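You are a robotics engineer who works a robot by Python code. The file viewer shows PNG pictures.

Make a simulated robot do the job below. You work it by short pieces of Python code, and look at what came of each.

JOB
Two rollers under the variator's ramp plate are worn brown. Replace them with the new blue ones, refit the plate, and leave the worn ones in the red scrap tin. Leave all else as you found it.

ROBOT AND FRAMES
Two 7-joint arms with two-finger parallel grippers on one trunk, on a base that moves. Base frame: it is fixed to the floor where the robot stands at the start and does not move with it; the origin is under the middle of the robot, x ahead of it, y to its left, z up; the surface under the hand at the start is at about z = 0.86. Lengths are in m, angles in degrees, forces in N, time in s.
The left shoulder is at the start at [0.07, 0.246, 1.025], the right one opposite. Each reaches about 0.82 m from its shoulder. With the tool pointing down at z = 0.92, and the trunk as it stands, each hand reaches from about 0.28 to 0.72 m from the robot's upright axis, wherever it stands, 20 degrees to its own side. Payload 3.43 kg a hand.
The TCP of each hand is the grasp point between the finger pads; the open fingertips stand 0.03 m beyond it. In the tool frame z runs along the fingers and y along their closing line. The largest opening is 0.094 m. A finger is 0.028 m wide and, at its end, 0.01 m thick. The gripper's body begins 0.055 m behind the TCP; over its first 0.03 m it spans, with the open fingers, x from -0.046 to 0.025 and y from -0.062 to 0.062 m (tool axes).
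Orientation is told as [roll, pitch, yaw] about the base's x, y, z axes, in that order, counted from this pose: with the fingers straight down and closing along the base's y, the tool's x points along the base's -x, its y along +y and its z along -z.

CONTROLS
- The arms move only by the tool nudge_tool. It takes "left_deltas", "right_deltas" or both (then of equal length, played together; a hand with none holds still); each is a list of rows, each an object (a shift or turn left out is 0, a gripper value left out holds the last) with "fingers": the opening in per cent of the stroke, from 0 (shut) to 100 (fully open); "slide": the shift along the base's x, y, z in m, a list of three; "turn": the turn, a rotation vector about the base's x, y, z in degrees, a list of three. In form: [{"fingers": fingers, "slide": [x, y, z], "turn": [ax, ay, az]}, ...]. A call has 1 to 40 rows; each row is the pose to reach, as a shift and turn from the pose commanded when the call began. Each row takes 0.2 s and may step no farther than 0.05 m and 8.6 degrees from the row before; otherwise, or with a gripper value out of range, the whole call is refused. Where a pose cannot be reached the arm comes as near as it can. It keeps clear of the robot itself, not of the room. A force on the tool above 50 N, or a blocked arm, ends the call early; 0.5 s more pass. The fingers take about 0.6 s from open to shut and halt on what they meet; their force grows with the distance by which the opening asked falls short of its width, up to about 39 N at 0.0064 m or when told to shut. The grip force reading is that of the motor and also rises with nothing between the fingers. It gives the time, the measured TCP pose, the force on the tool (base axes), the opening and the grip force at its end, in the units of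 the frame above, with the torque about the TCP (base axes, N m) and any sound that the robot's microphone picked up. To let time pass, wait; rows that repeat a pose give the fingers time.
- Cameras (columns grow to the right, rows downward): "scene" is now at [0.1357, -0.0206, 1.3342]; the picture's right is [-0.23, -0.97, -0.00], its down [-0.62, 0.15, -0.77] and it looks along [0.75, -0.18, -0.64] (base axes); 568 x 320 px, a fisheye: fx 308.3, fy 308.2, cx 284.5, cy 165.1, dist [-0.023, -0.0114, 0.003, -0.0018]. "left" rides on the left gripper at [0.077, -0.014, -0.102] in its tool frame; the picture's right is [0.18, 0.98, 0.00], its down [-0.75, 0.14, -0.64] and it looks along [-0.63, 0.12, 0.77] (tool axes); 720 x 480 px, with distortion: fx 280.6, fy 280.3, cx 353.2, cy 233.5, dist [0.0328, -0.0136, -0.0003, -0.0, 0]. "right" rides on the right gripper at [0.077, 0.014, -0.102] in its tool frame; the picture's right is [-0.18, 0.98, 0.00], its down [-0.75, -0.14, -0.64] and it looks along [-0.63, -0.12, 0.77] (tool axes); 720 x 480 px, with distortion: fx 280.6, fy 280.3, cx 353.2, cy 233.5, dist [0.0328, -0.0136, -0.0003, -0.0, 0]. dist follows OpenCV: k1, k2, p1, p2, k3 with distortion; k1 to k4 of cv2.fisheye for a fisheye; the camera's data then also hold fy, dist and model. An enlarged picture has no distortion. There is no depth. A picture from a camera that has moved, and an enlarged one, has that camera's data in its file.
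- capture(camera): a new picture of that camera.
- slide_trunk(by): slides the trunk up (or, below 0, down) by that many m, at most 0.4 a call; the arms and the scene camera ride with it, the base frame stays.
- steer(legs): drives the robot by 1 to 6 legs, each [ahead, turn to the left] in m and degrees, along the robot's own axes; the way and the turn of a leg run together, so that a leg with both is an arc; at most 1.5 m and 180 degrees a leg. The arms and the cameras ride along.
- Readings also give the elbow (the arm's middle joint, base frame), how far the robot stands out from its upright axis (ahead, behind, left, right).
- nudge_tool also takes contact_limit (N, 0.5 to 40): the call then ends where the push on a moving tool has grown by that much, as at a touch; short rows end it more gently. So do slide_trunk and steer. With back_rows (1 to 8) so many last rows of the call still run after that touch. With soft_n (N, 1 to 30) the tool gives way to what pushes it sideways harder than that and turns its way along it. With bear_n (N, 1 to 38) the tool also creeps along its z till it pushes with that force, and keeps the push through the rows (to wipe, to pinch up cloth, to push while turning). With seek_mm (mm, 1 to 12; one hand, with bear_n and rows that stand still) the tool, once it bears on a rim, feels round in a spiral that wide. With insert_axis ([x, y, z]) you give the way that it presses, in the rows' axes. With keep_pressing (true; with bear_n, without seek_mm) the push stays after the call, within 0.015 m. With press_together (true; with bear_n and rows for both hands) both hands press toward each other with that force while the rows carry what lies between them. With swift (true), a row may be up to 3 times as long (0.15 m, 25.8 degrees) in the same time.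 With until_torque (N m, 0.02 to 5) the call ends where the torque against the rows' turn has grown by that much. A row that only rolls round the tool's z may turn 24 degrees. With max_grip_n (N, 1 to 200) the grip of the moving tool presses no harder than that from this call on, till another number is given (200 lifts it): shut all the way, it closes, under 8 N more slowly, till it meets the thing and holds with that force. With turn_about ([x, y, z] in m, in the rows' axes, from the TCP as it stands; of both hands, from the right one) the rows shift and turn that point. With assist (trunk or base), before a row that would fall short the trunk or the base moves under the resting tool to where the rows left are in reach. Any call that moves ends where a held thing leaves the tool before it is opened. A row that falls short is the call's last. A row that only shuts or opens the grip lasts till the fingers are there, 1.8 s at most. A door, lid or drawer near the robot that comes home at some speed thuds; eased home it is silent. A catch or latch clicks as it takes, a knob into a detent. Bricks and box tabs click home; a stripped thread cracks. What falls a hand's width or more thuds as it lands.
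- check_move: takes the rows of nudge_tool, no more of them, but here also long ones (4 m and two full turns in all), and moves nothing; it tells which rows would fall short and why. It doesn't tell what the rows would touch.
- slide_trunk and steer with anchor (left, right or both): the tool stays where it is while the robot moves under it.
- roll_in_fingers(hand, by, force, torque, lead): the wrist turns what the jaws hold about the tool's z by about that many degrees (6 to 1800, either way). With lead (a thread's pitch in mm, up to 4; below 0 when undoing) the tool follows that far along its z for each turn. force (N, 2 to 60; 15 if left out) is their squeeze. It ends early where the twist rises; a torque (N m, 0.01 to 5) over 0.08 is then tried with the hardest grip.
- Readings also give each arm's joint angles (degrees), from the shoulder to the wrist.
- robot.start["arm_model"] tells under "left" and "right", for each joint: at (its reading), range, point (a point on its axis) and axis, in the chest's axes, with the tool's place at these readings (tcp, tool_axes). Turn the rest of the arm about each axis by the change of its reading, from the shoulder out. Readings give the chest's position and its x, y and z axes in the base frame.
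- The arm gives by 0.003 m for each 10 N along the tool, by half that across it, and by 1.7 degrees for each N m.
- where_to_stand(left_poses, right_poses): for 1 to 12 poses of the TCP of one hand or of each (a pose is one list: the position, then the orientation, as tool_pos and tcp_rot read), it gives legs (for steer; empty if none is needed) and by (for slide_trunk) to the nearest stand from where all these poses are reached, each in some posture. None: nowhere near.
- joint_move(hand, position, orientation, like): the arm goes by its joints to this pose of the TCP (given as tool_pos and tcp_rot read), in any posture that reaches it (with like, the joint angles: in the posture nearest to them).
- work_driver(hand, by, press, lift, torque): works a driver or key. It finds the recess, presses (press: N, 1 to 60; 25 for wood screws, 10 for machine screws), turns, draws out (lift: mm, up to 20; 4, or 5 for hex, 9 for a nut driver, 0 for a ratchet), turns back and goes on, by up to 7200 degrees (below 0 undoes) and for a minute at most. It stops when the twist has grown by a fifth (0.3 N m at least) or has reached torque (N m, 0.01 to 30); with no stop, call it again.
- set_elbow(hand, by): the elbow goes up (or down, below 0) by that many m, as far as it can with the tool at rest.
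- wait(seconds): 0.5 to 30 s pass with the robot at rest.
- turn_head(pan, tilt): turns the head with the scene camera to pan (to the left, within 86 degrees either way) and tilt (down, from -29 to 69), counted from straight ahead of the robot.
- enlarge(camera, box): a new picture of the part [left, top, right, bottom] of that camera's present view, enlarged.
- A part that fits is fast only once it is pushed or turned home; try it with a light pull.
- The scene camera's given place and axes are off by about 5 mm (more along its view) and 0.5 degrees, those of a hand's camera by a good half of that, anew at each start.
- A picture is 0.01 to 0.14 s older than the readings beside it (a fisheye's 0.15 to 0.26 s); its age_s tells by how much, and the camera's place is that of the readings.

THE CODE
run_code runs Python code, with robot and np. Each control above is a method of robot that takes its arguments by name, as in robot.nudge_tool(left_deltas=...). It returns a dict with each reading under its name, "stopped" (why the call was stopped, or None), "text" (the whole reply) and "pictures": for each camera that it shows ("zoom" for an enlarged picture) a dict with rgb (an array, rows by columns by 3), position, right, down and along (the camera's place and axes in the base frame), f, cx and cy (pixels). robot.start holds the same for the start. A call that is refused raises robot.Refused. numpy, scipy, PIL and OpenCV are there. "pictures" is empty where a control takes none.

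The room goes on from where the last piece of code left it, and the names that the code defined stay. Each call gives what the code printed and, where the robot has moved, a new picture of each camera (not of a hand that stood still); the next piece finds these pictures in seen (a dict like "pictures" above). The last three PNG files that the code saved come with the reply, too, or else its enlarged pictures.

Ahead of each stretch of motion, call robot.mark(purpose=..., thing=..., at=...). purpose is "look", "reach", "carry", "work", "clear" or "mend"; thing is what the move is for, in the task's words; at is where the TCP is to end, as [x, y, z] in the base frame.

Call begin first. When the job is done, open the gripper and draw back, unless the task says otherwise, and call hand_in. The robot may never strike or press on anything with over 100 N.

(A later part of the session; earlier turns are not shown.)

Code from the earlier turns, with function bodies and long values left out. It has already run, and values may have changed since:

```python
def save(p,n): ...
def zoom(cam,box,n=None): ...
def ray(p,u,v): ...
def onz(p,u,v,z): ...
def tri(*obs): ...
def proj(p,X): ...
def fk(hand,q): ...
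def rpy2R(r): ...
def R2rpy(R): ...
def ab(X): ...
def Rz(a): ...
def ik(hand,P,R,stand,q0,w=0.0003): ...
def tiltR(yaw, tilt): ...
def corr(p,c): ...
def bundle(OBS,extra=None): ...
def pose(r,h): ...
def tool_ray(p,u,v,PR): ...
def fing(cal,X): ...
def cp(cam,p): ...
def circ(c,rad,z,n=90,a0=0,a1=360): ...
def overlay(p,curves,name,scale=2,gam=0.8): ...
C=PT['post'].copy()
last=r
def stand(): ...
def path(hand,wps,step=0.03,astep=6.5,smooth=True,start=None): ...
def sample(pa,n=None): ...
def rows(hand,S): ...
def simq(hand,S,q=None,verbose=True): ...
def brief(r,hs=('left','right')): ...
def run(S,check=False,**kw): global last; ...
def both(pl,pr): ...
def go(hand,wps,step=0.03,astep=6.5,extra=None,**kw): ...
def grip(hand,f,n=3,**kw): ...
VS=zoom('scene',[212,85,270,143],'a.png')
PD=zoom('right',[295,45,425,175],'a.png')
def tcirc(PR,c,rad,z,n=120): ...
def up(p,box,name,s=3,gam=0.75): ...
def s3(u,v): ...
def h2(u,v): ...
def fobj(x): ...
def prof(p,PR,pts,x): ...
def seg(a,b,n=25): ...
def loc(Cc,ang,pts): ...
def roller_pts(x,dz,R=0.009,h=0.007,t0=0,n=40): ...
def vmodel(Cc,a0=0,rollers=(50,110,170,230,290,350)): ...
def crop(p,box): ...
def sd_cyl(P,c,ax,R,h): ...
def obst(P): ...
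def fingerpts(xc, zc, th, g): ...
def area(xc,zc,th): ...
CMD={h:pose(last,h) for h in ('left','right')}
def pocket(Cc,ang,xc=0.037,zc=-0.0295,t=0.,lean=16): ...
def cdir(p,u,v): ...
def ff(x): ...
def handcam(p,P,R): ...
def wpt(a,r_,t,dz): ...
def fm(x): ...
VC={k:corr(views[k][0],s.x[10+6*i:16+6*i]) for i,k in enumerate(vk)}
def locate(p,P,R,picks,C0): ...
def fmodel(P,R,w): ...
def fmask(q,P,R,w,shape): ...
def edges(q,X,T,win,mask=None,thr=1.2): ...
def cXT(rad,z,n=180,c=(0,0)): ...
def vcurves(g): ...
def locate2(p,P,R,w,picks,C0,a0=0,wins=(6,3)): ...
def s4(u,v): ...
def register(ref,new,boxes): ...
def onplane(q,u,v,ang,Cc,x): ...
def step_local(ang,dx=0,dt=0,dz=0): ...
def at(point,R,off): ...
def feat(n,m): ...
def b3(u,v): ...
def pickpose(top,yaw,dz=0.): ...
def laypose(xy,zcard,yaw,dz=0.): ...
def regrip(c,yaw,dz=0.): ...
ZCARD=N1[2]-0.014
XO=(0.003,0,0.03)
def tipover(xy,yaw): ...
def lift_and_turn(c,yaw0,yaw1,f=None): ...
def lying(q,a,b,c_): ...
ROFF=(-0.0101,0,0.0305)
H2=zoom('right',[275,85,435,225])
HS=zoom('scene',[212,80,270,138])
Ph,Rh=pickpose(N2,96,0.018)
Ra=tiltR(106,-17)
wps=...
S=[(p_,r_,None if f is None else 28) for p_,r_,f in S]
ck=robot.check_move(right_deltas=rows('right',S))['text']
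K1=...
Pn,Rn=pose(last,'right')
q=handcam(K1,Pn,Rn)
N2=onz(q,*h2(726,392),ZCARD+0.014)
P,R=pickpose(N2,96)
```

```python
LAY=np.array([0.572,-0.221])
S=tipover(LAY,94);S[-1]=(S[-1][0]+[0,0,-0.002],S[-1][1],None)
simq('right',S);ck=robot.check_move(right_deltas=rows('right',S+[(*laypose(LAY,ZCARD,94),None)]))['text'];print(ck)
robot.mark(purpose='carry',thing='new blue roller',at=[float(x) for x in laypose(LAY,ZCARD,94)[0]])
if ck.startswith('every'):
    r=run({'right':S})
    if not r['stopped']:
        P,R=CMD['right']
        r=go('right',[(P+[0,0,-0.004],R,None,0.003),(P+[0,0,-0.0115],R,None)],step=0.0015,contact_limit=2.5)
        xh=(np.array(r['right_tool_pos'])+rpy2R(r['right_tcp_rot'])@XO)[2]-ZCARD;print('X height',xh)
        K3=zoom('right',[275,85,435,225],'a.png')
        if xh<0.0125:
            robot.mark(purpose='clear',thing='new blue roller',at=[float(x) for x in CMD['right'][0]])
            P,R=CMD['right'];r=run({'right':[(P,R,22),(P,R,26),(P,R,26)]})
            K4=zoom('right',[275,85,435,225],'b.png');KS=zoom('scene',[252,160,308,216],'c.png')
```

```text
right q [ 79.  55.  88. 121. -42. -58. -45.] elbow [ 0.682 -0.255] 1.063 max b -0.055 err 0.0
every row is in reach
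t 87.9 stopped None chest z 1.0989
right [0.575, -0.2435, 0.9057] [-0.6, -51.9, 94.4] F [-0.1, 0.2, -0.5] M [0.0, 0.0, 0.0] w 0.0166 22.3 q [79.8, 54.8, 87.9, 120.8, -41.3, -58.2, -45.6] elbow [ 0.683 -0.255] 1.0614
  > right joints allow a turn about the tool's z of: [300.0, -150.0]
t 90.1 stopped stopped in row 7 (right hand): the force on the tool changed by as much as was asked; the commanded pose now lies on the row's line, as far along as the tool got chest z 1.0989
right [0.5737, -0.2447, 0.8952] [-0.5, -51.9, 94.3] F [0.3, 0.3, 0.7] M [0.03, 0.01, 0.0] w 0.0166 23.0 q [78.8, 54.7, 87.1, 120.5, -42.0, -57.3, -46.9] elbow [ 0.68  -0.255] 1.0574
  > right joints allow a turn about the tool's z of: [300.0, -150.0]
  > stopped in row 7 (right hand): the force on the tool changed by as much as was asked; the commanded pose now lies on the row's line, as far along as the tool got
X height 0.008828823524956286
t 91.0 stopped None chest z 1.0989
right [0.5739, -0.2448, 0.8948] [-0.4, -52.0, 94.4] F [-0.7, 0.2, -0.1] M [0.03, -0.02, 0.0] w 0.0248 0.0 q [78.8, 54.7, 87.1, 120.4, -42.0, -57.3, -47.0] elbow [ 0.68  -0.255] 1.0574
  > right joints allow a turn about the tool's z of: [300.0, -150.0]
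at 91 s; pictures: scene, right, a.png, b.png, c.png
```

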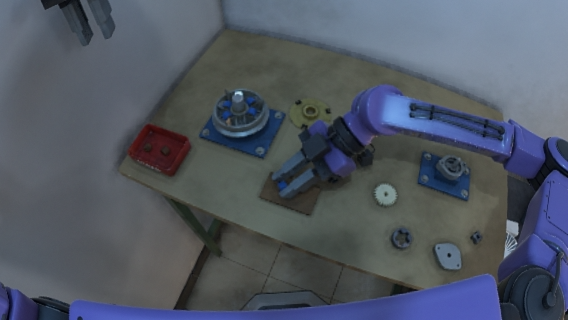

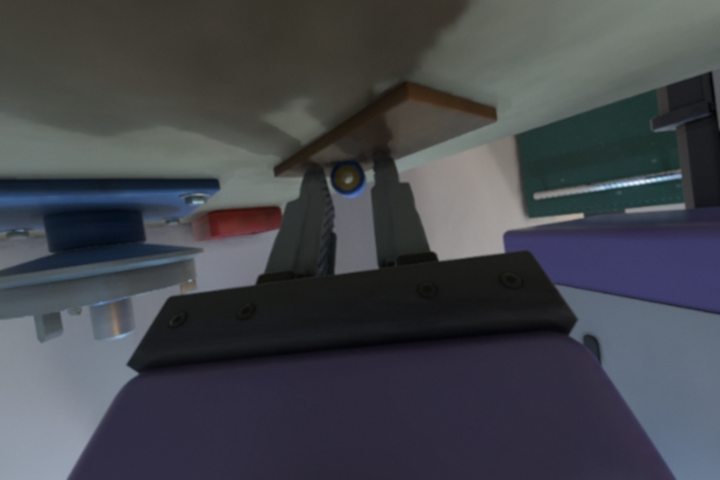

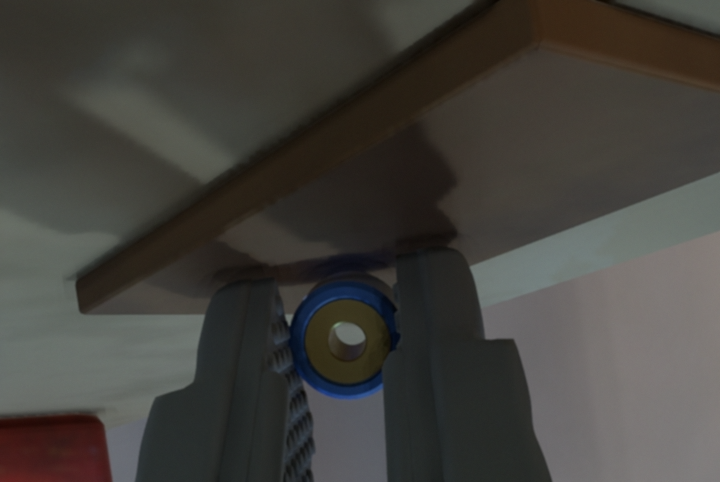

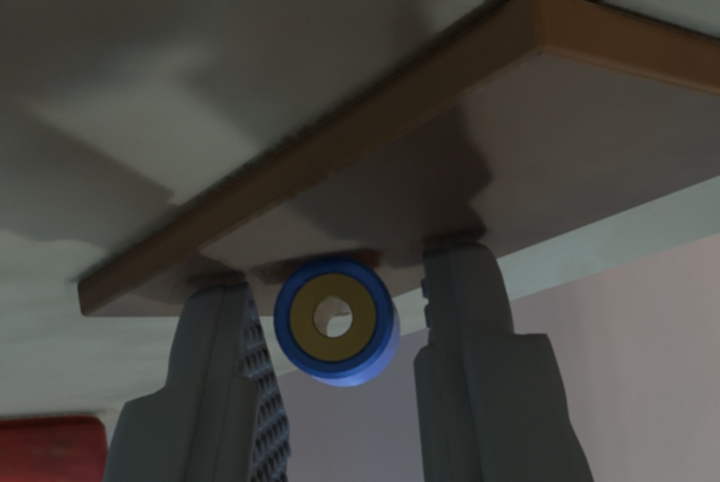

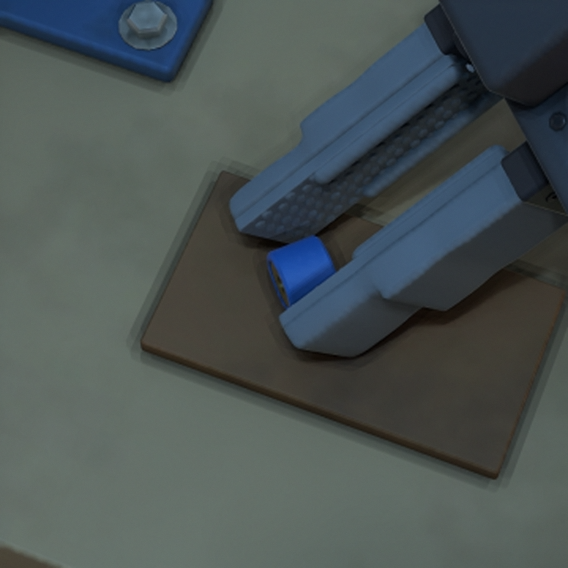

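```python
CMD['right']=pose(last,'right')
c1=np.array([0.574,-0.2275,ZCARD+0.009])
S=lift_and_turn(c1,94,3);simq('right',S);ck=robot.check_move(right_deltas=rows('right',S))['text'];print(ck,len(S))
robot.mark(purpose='reach',thing='new blue roller',at=[float(x) for x in regrip(c1,3)[0]])
if ck.startswith('every'):
    r=run({'right':S})
    K1=zoom('right',[275,105,435,245]);up(K1,(0,0,720,482),'a.png',2);KS=zoom('scene',[252,160,308,216],'b.png')
```

```text
right q [124.  14.  60. 107. -22. -86.  78.] elbow [ 0.661 -0.072] 1.248 max b -0.072 err 0.0
every row is in reach 17
t 95.0 stopped None chest z 1.1002
right [0.5734, -0.2265, 0.9303] [-0.3, 15.7, 2.6] F [0.2, -0.2, 0.5] M [0.03, -0.04, -0.01] w 0.0248 0.1 q [124.7, 13.3, 59.2, 106.6, -21.3, -85.6, 78.3] elbow [ 0.657 -0.07 ] 1.2507
  > right joints allow a turn about the tool's z of: [130.0, -310.0]
at 95 s; pictures: scene, right, a.png, b.png
```

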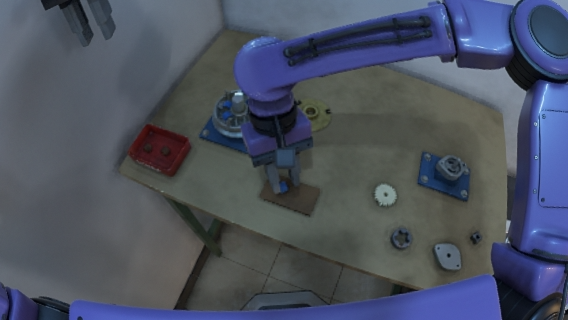

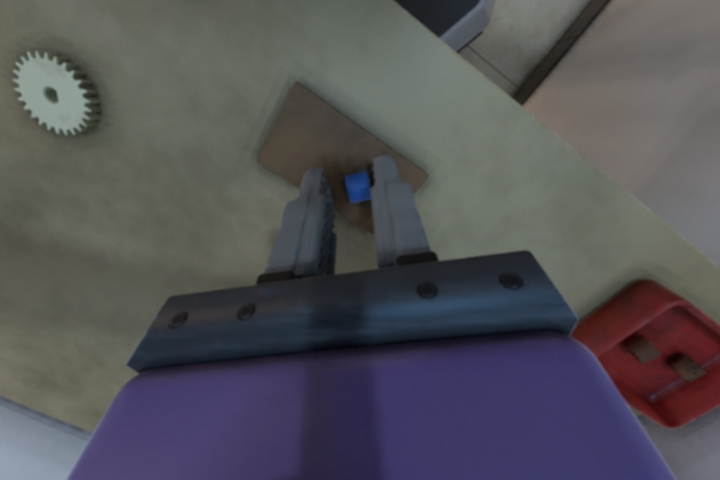

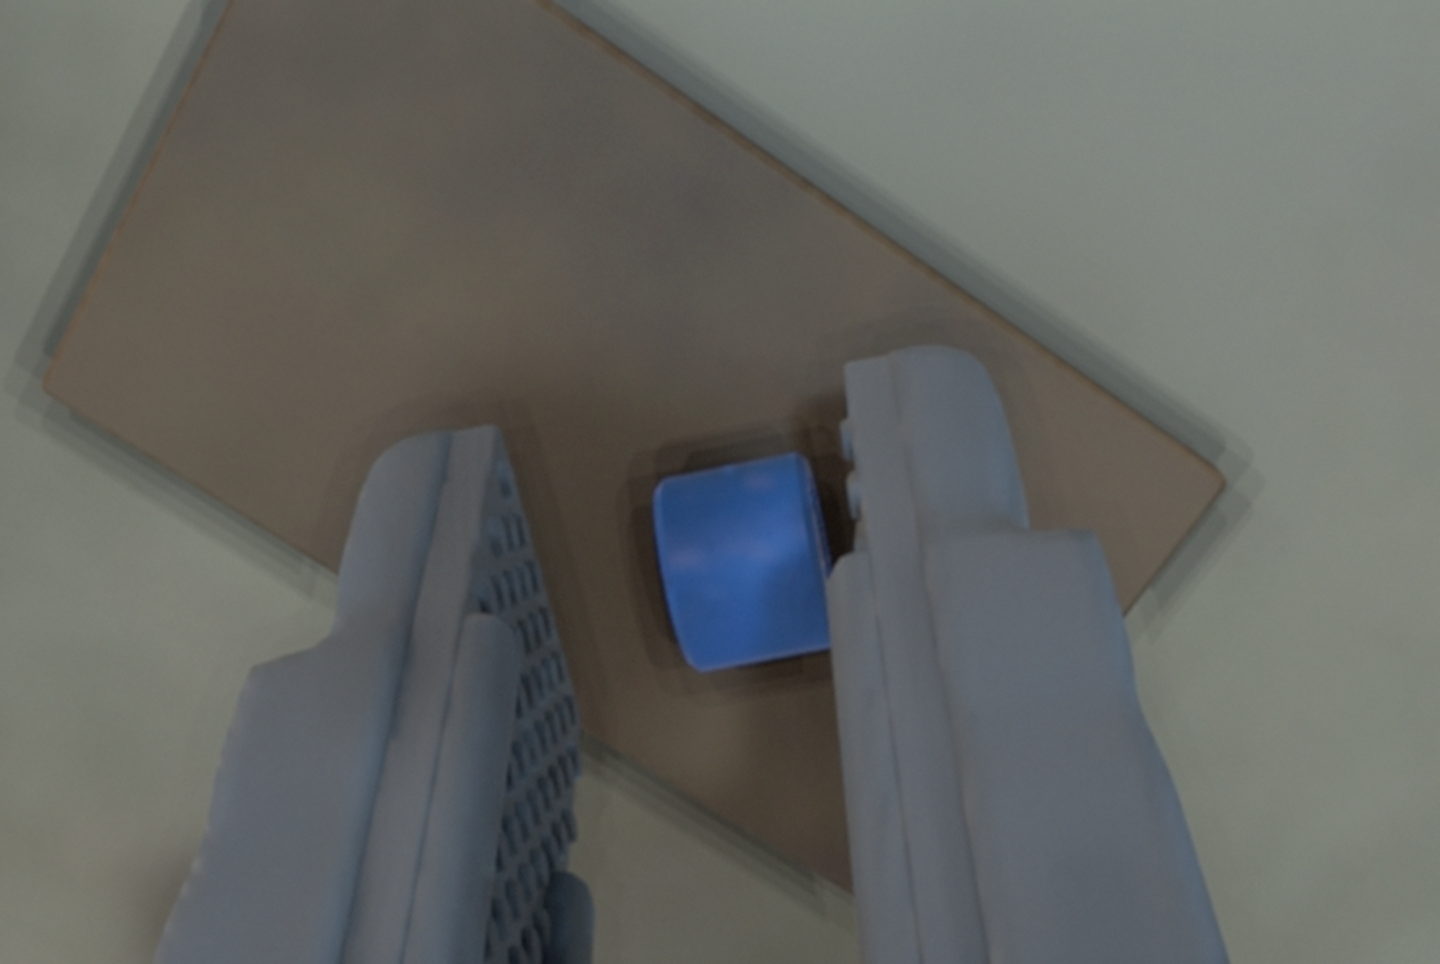

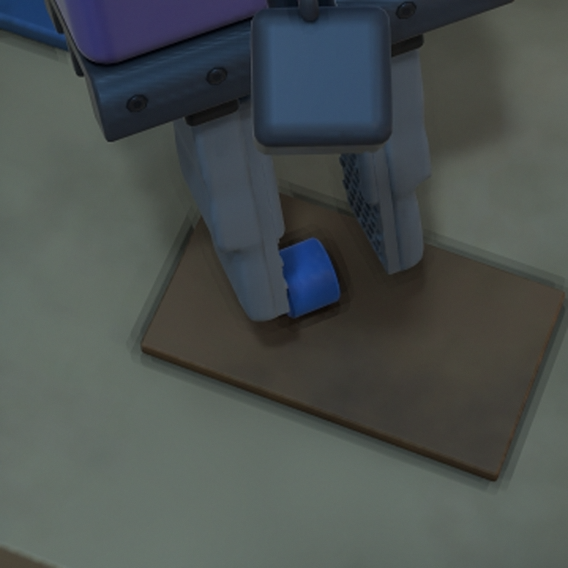

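```python
Pn,Rn=pose(last,'right');q=handcam(K1,Pn,Rn)
c1,ang=lying(q,(656,481),(804,450),(696,673));yaw=ang-90;print(c1,yaw)
CMD['right']=(Pn,Rn);c1[2]=ZCARD+0.0098;P,R=regrip(c1,yaw)
r=go('right',[(P+[0,0,0.013],R,None,0.005),(P,R,None)],step=0.004,contact_limit=3)
r=grip('right',0,n=2,max_grip_n=20)
K2=zoom('right',[275,95,435,235],'b.png')
if 0.012<r['right_width']<0.0145:
    CR=np.array([0.7433,-0.1924,0.9495])
    P,R=CMD['right'];Ph,Rh=pocket(CR,169.4,xc=0.0385,zc=-0.003,t=0.0)
    Ra=tiltR(-4,-16)
    wps=[(P+[0.002,0,0.02],R,None,0.015),(at([0.63,-0.21,0.942],Ra,ROFF),Ra,None),(Ph+[-0.02,0,0.018],Rh,None),(Ph+[0,0,0.01],Rh,None,0.015),(Ph,Rh,None,0.008)]
    S=sample(path('right',wps,step=0.025,astep=7));simq('right',S);ck=robot.check_move(right_deltas=rows('right',S))['text'];print(ck,len(S))
    robot.mark(purpose='carry',thing='new blue roller',at=[float(x) for x in pocket(CR,170)[0]])
    if ck.startswith('every'):
        r=run({'right':S})
        H1=zoom('right',[275,95,435,235]);up(H1,(0,0,720,482),'a.png',2);HS=zoom('scene',[212,80,270,138],'c.png')
```

```text
len 0.013813852634368686 dia 0.01872079190767248
[ 0.5734 -0.2251  0.8745] 4.994535978644791
t 96.7 stopped None chest z 1.1002
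right [0.5728, -0.2245, 0.9055] [0.1, 16.3, 5.1] F [0.3, -1.2, -0.8] M [0.01, 0.0, 0.0] w 0.0248 0.2 q [122.0, 11.9, 58.1, 105.9, -24.0, -83.4, 75.7] elbow [ 0.664 -0.06 ] 1.2391
  > right joints allow a turn about the tool's z of: [130.0, -310.0]
t 98.4 stopped None chest z 1.0986
right [0.573, -0.2238, 0.9065] [0.2, 16.3, 5.1] F [0.3, 0.6, 0.2] M [0.0, 0.0, -0.03] w 0.0132 18.6 q [121.6, 12.4, 58.7, 106.1, -24.3, -84.0, 76.4] elbow [ 0.664 -0.062] 1.2368
  > right joints allow a turn about the tool's z of: [130.0, -310.0]
right q [ 117.   -6.   59.   62.   -4. -106.   82.] elbow [0.632 0.023] 1.215 max b 0.023 err 0.0
every row is in reach 10
t 101.0 stopped None chest z 1.0974
right [0.7131, -0.1872, 0.9757] [0.2, 16.3, -10.5] F [0.0, -0.6, -0.8] M [0.02, 0.0, -0.04] w 0.0132 18.0 q [117.4, -5.7, 58.1, 61.7, -2.6, -105.7, 81.6] elbow [0.629 0.022] 1.2156
  > right joints allow a turn about the tool's z of: [100.0, -300.0]
at 101 s; pictures: scene, right, b.png, a.png, c.png
```

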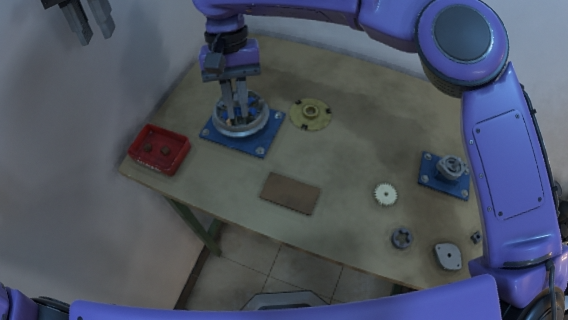

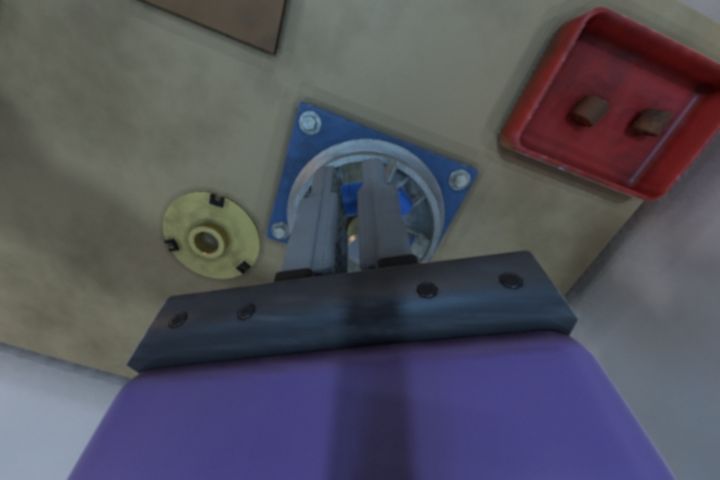

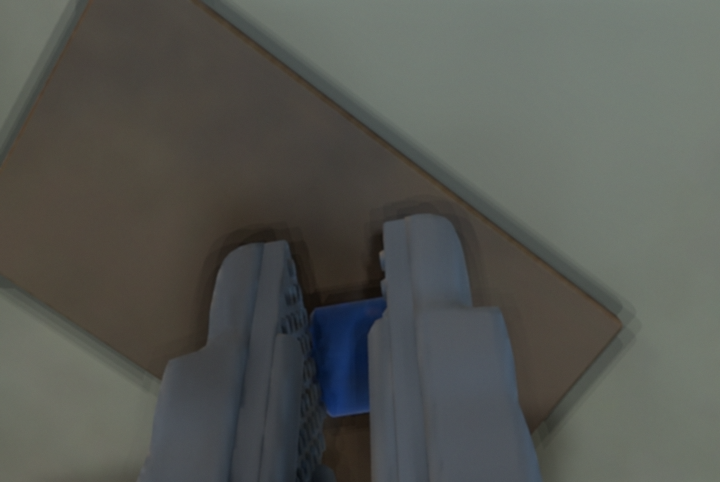

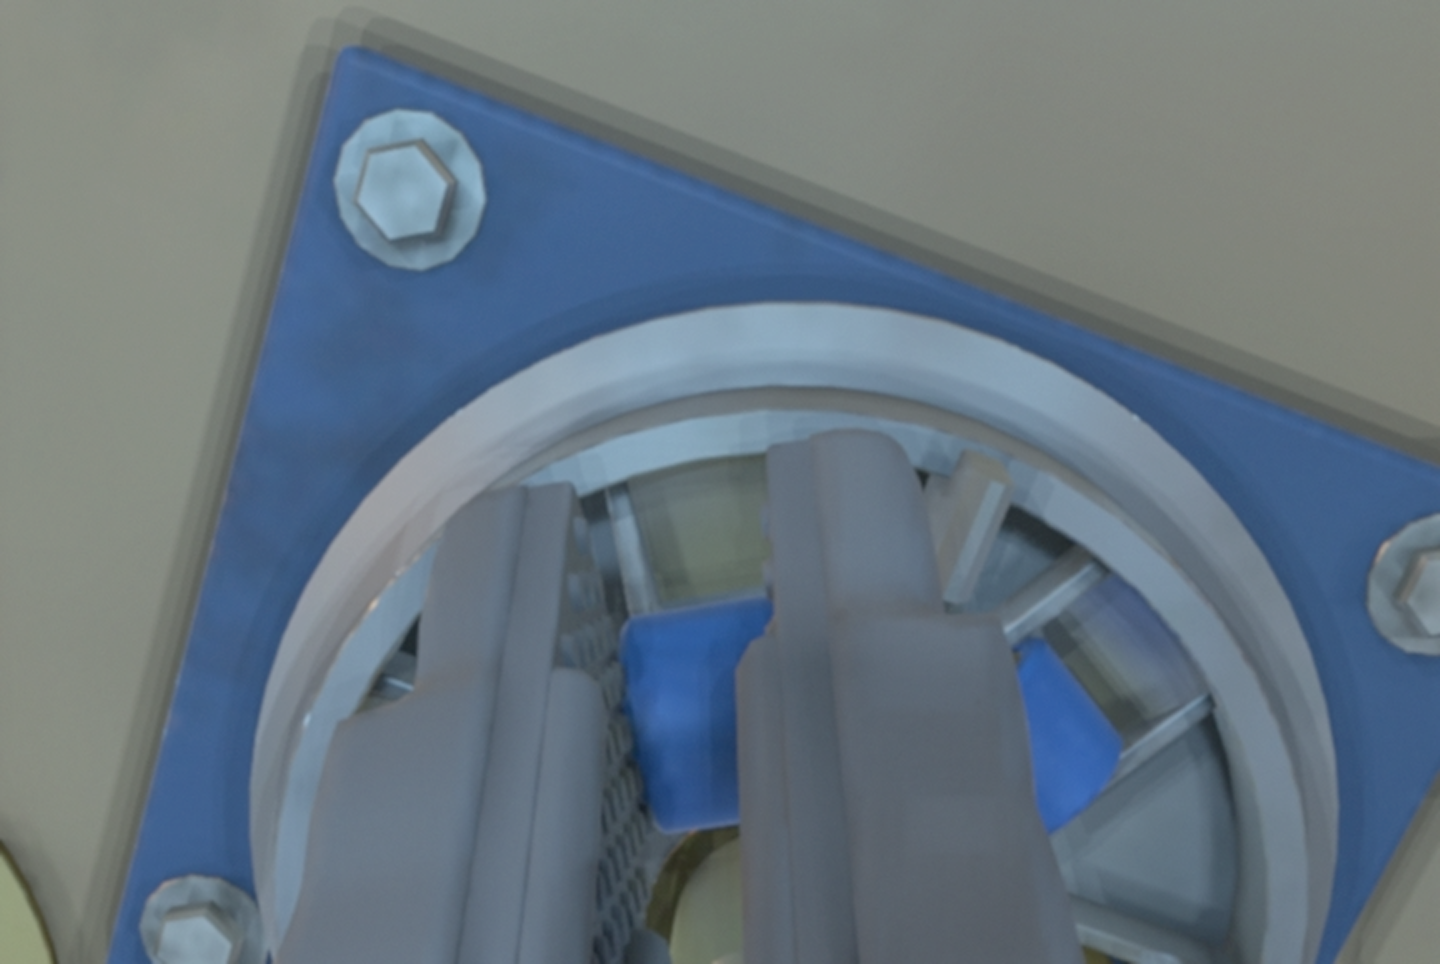

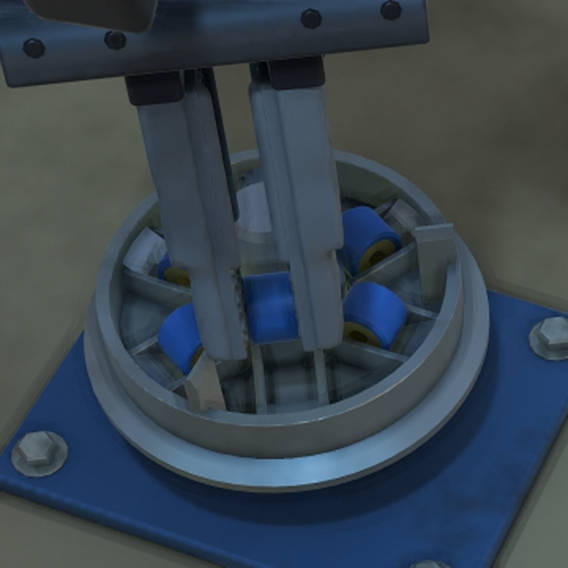

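```python
Pn,Rn=pose(last,'right')
q,Cc,a0=locate2(H1,Pn,Rn,0.0132,dict(boltF=h2(403,191),boltR=h2(194,939),rib140o=h2(1006,481),rib140i=h2(957,601)),CR)
print('tip',Rz(-170-a0)@(Pn+0.03*Rn[:,2]-Cc))
CMD['right']=(Pn,Rn)
P1,R1=pocket(Cc,170+a0,xc=0.0378,zc=-0.010,t=0.0003);P2,_=pocket(Cc,170+a0,xc=0.0378,zc=-0.0195,t=0.0003)
r=go('right',[(P1,R1,None),(P2,R1,None)],step=0.0035,contact_limit=4)
H2=zoom('right',[275,95,435,235]);up(H2,(0,0,720,482),'a.png',2);HS=zoom('scene',[212,80,270,138]);up(HS,(130,230,450,470),'b.png',4)
```

```text
picks only [ 0.7427 -0.1922  0.9495 -0.6345]
with edges [ 0.7424 -0.1925  0.9504 -0.8592] n 99 cost 9.5
tip [ 0.0382  0.0003 -0.0035]
t 102.5 stopped None chest z 1.0974
right [0.7149, -0.1871, 0.9589] [0.1, 15.8, -10.3] F [0.9, -0.1, -0.2] M [0.0, 0.01, -0.04] w 0.0132 18.7 q [116.4, -5.9, 57.2, 62.7, -4.7, -102.6, 80.3] elbow [0.633 0.025] 1.2103
  > right joints allow a turn about the tool's z of: [100.0, -300.0]
at 102 s; pictures: scene, right, a.png, b.png
```

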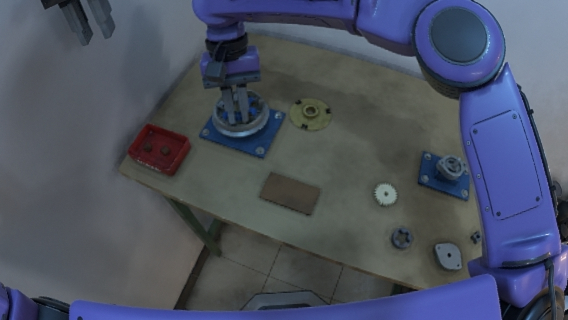

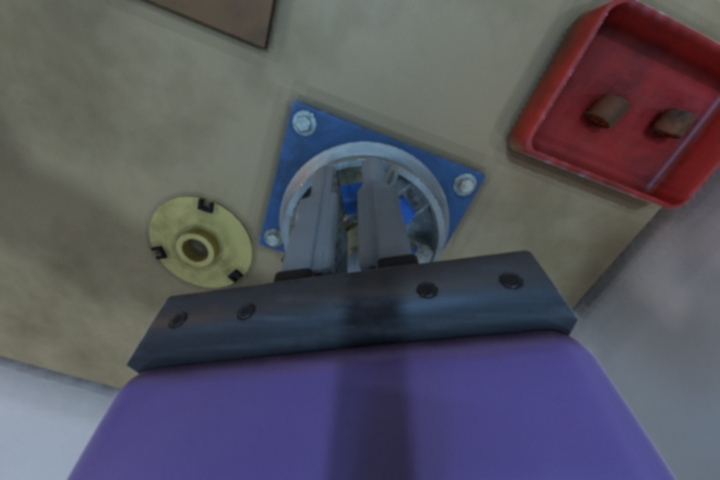

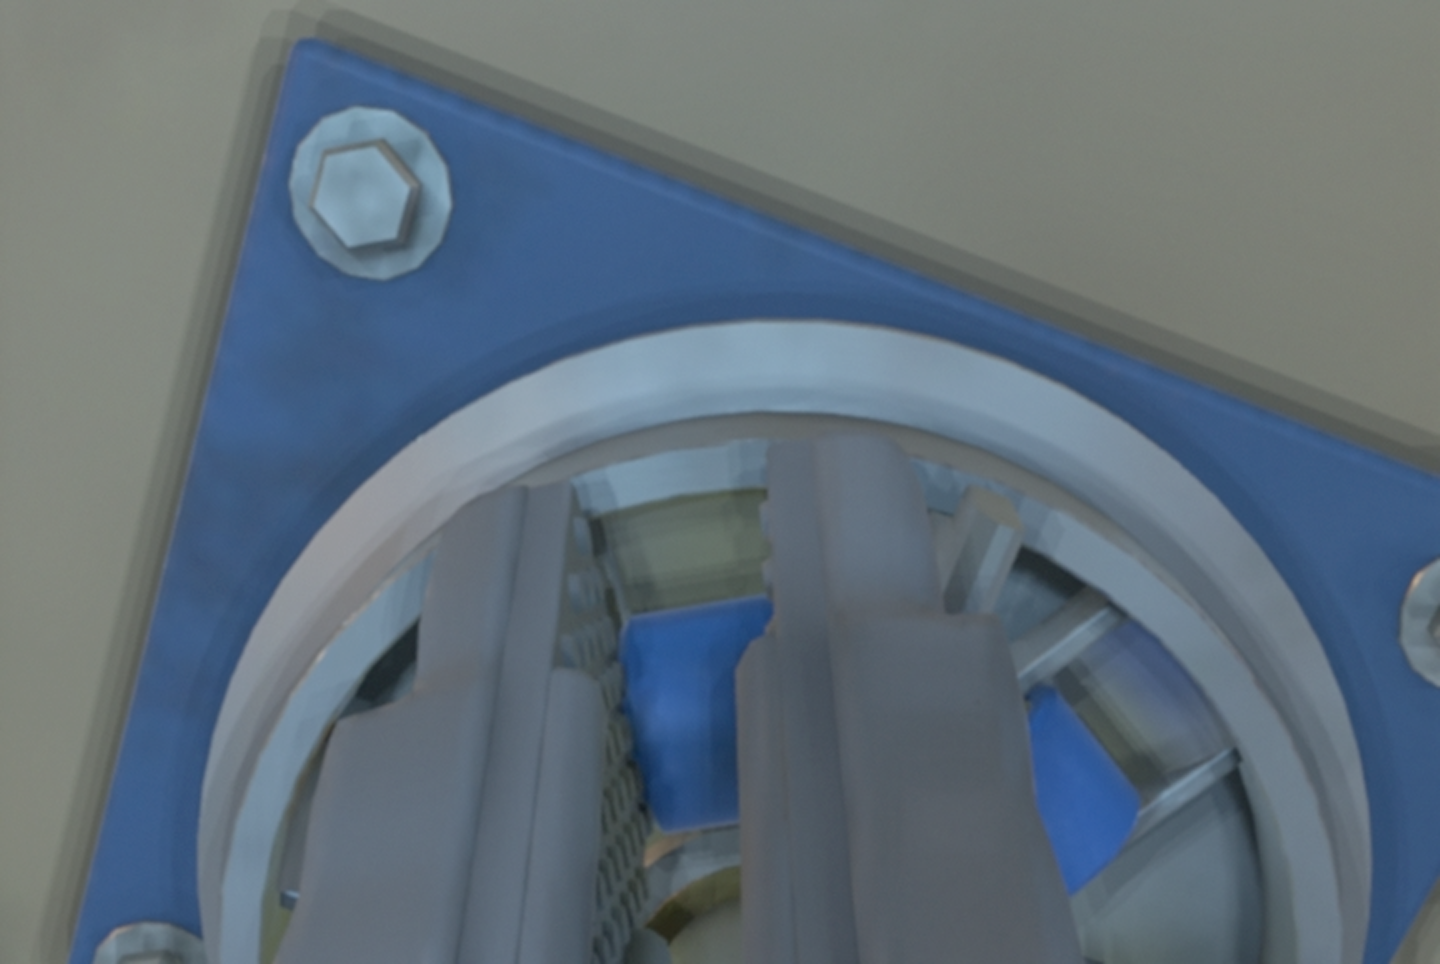

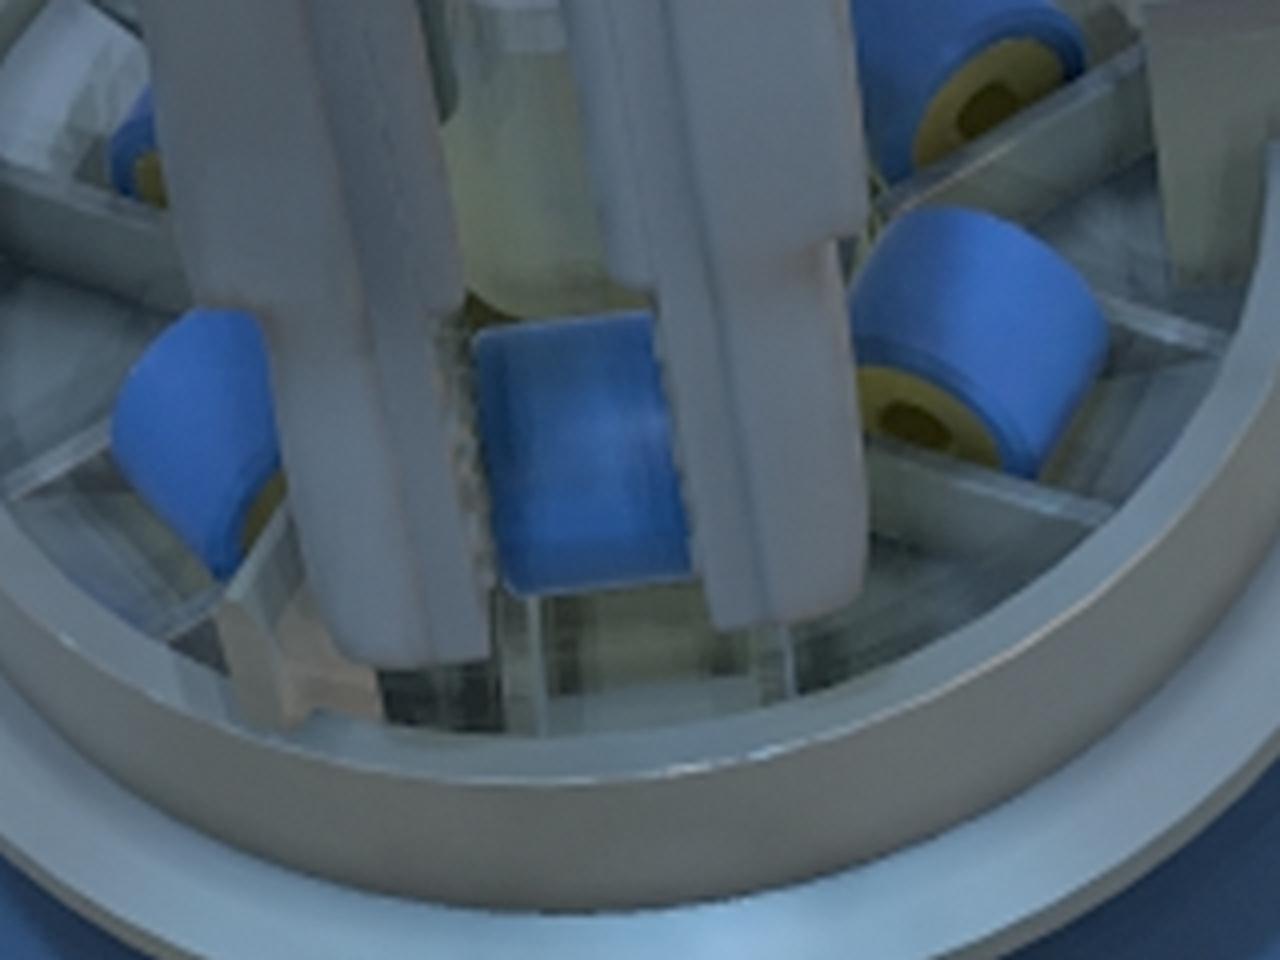

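```python
Pn,Rn=pose(last,'right')
q,Cc,a0=locate2(H2,Pn,Rn,0.0132,dict(boltF=h2(362,197),rib140o=h2(1018,527),w170i=h2(655,822)),Cc)
tip=Rz(-170-a0)@(Pn+0.03*Rn[:,2]-Cc);print('tip',tip)
sh=register(VS,HS,[(10,390,90,470),(90,200,150,380),(200,400,400,480)]);print(sh)
qs=dict(VC['S']);qs['rgb']=HS['rgb'];qs['cx']+=sh[:,0].mean();qs['cy']+=sh[:,1].mean()
s4b=lambda u,v:(130+(u+.5)/4-.5,230+(v+.5)/4-.5)
a,b=[onplane(qs,*s4b(u,v),170,C,tip[0]+0.0135) for u,v in ((489,657),(718,629))];print(a,b,(a+b)/2)
tt=(tip[1]+(a[1]+b[1])/2+0.0003)/2
d=np.array([0.0378-tip[0],0.0002-tt,-0.030-tip[2]]);print('delta',d)
P,R=CMD['right']
if abs(d[0])<0.002 and abs(d[1])<0.002:
    r=go('right',[(P+step_local(170,d[0],d[1],-0.0008),R,None,0.0008),(P+step_local(170,*d),R,None)],step=0.0015,contact_limit=4)
    H2=zoom('right',[275,95,435,235]);up(H2,(0,0,720,482),'a.png',2);HS=zoom('scene',[212,80,270,138]);up(HS,(130,230,450,470),'b.png',4)
```

```text
picks only [ 0.7447 -0.1927  0.9503 -0.0311]
with edges [ 0.7442 -0.1933  0.9505 -0.6093] n 93 cost 10.7
tip [ 0.0381 -0.0007 -0.0205]
[[ 2.6006 22.5001  0.978 ]
 [ 3.8137 20.8912  0.9188]
 [ 6.1862 22.0921  0.9968]]
[ 0.0516 -0.0083 -0.0134] [ 0.0516  0.0068 -0.0134] [ 0.0516 -0.0008 -0.0134]
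delta [-0.0003  0.0008 -0.0095]
t 104.6 stopped None chest z 1.0974
right [0.7152, -0.1872, 0.9498] [0.1, 15.8, -10.3] F [-0.9, 0.0, 1.0] M [0.0, 0.0, 0.02] w 0.0132 18.2 q [115.7, -6.1, 56.6, 62.8, -5.6, -101.4, 79.5] elbow [0.634 0.025] 1.2082
  > right joints allow a turn about the tool's z of: [110.0, -300.0]
at 105 s; pictures: scene, right, a.png, b.png
```

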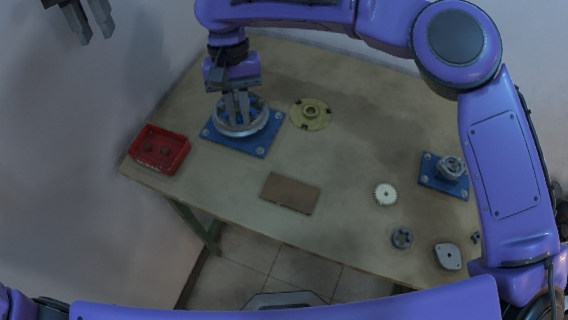

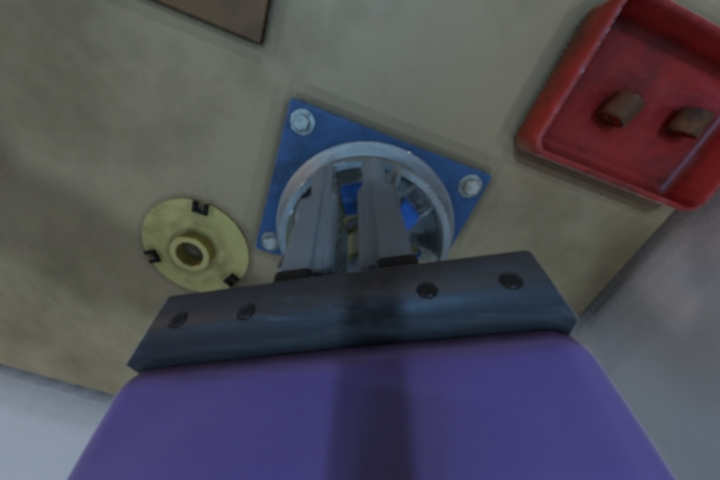

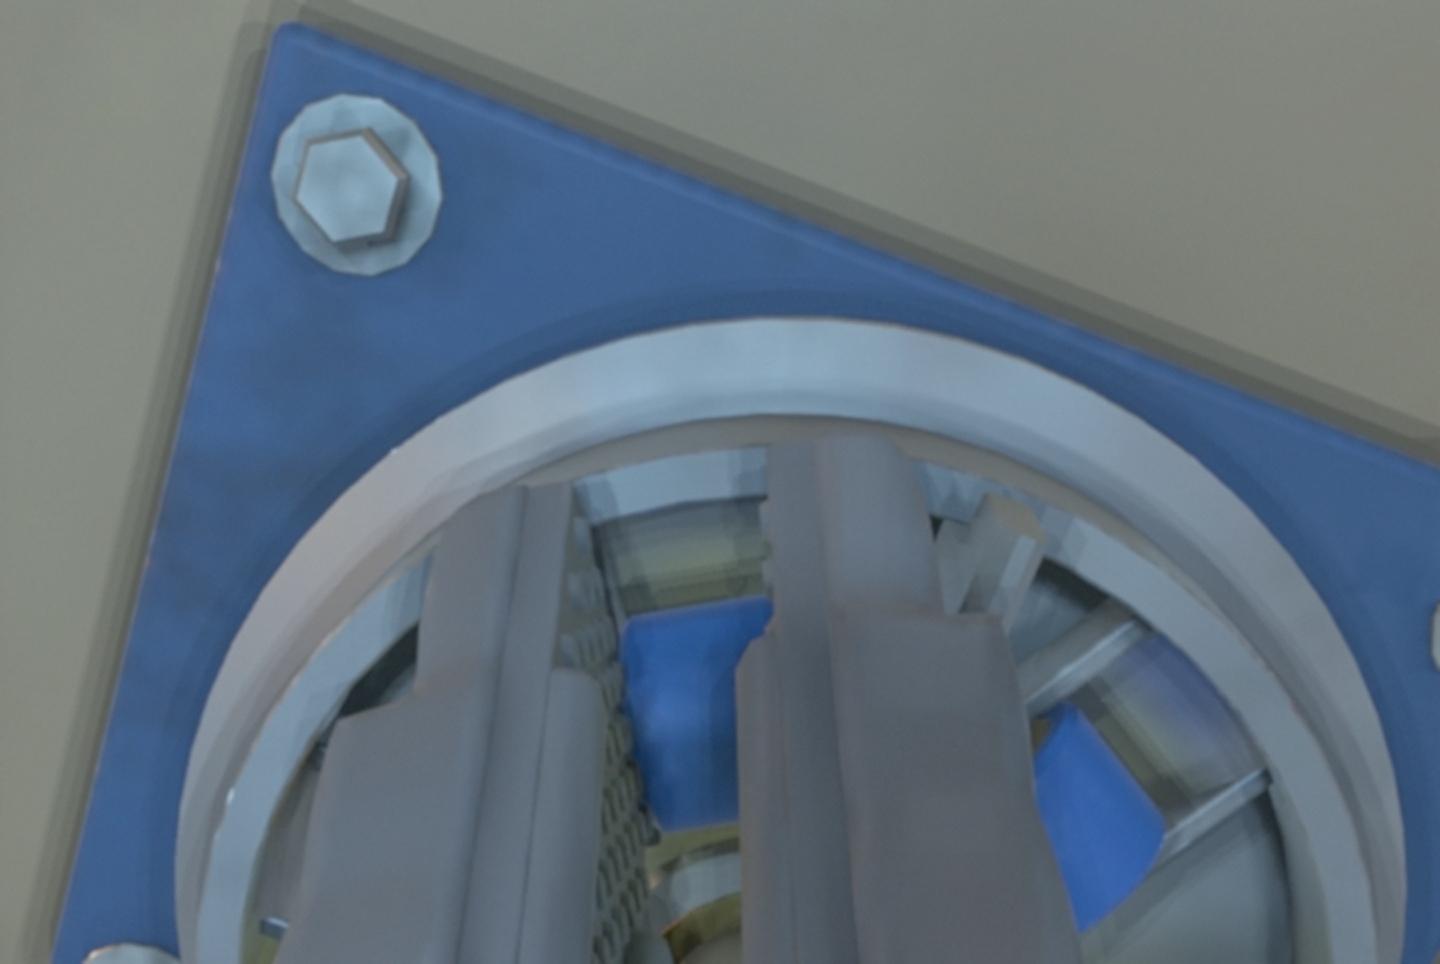

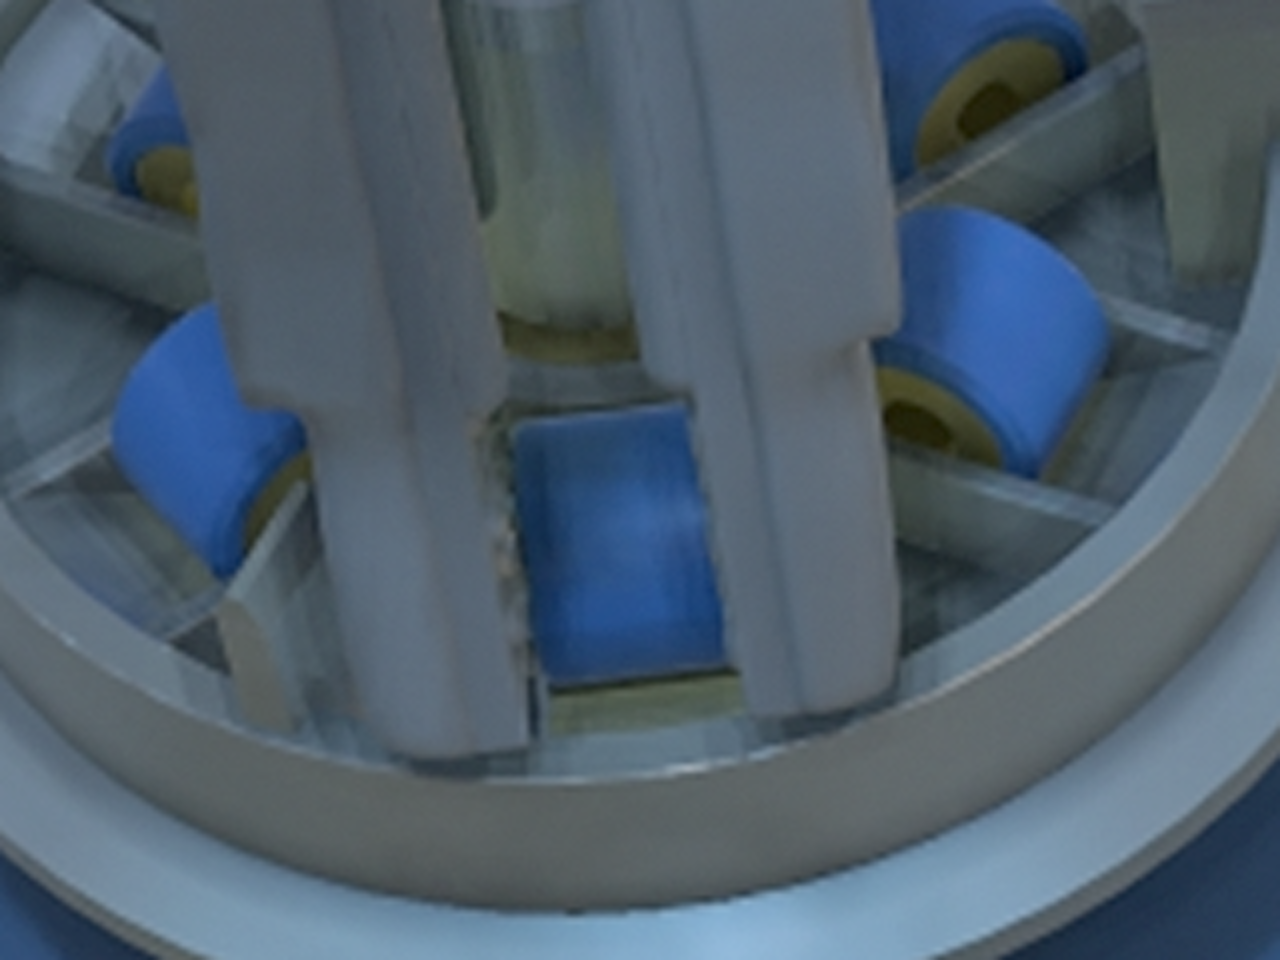

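```python
P,R=CMD['right'];robot.mark(purpose='clear',thing='new blue roller',at=[float(x) for x in P+[0,0,0.035]])
r=run({'right':[(P+step_local(170,0,0.0005,0),R,18),(P+step_local(170,0,0.0012,0),R,18),(P+step_local(170,0,0.0012,0),R,18)]})
HS=zoom('scene',[212,80,270,138]);up(HS,(130,230,450,470),'a.png',3)
PS2=zoom('scene',[282,88,338,144],'b.png');PR2=zoom('right',[125,185,265,305],'c.png')
```

```text
t 105.9 stopped None chest z 1.0973
right [0.7129, -0.1892, 0.9502] [0.2, 15.7, -10.7] F [-0.8, -1.5, 0.1] M [0.02, 0.0, 0.04] w 0.0166 0.1 q [115.9, -5.6, 56.5, 63.7, -5.8, -100.6, 79.6] elbow [0.635 0.024] 1.2084
  > right joints allow a turn about the tool's z of: [110.0, -300.0]
at 106 s; pictures: scene, right, a.png, b.png, c.png
```

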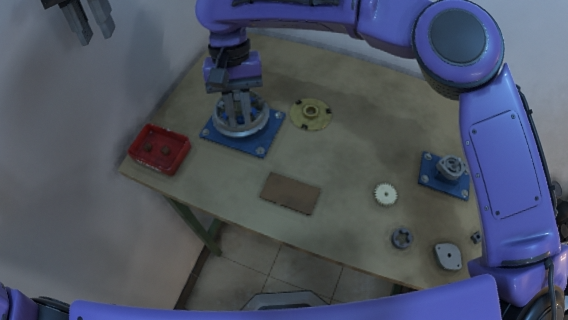

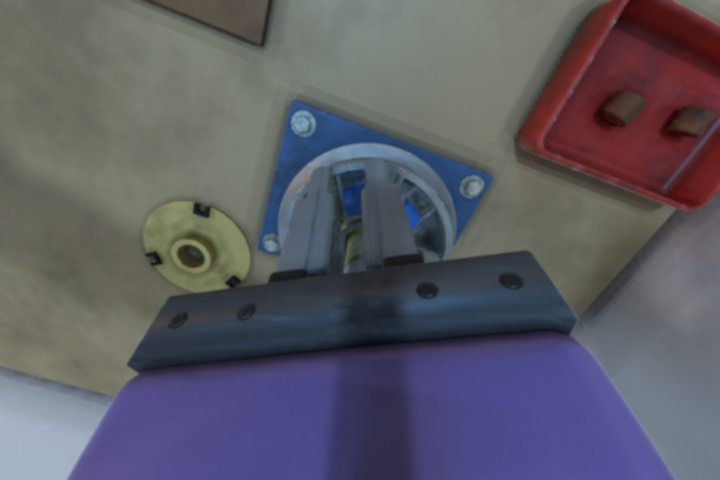

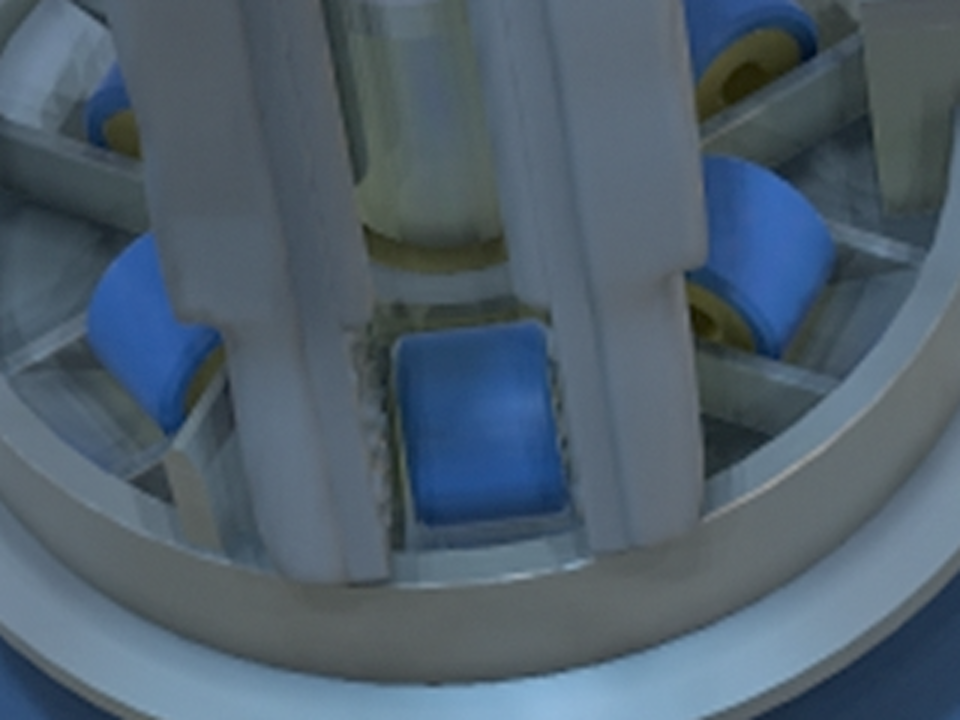

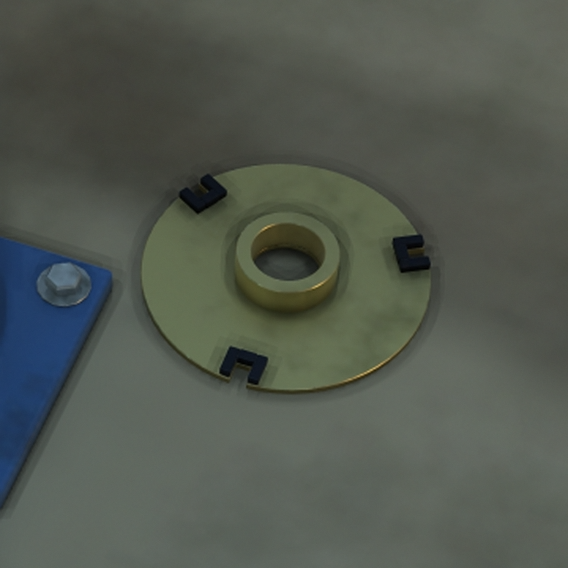

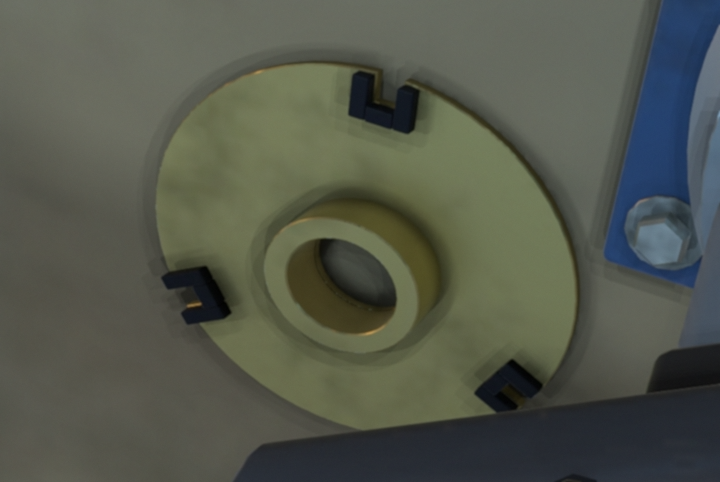

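```python
Pn,Rn=pose(last,'right');qp=handcam(PR2,Pn,Rn)
qd0=handcam(PD,np.array([0.7224,-0.3443,1.0269]),rpy2R([-0.5,0.1,20.2]))
HUB,e=tri((qp,342,285),(qd0,358,266));print(HUB,e)
print(tri((qp,342,285),(cp('scene',PS2),288,252)))
for z in (0.872,0.874):
    H_=onz(qd0,358,266,z)
    for u,v in ((187,195),(383,414),(499,133)):
        d=onz(qd0,u,v,z-0.0075)-H_;print(z,np.degrees(np.arctan2(d[1],d[0])).round(1),np.linalg.norm(d[:2]).round(4))
cs=[circ(HUB,0.016,HUB[2]),circ(HUB,0.0113,HUB[2]),circ(HUB,0.0453,HUB[2]-0.01)]
overlay(qp,cs,'a.png',1.5);overlay(qd0,cs,'b.png',1.5)
```

```text
[ 0.7246 -0.3388  0.874 ] [0.0005, 0.0005]
(array([ 0.7246, -0.338 ,  0.8744]), [0.0006, 0.0006])
0.872 -99.1 0.0425
0.872 20.0 0.0414
0.872 140.1 0.0415
0.874 -99.0 0.0422
0.874 20.0 0.0412
0.874 140.1 0.0412
at 106 s; pictures: a.png, b.png
```

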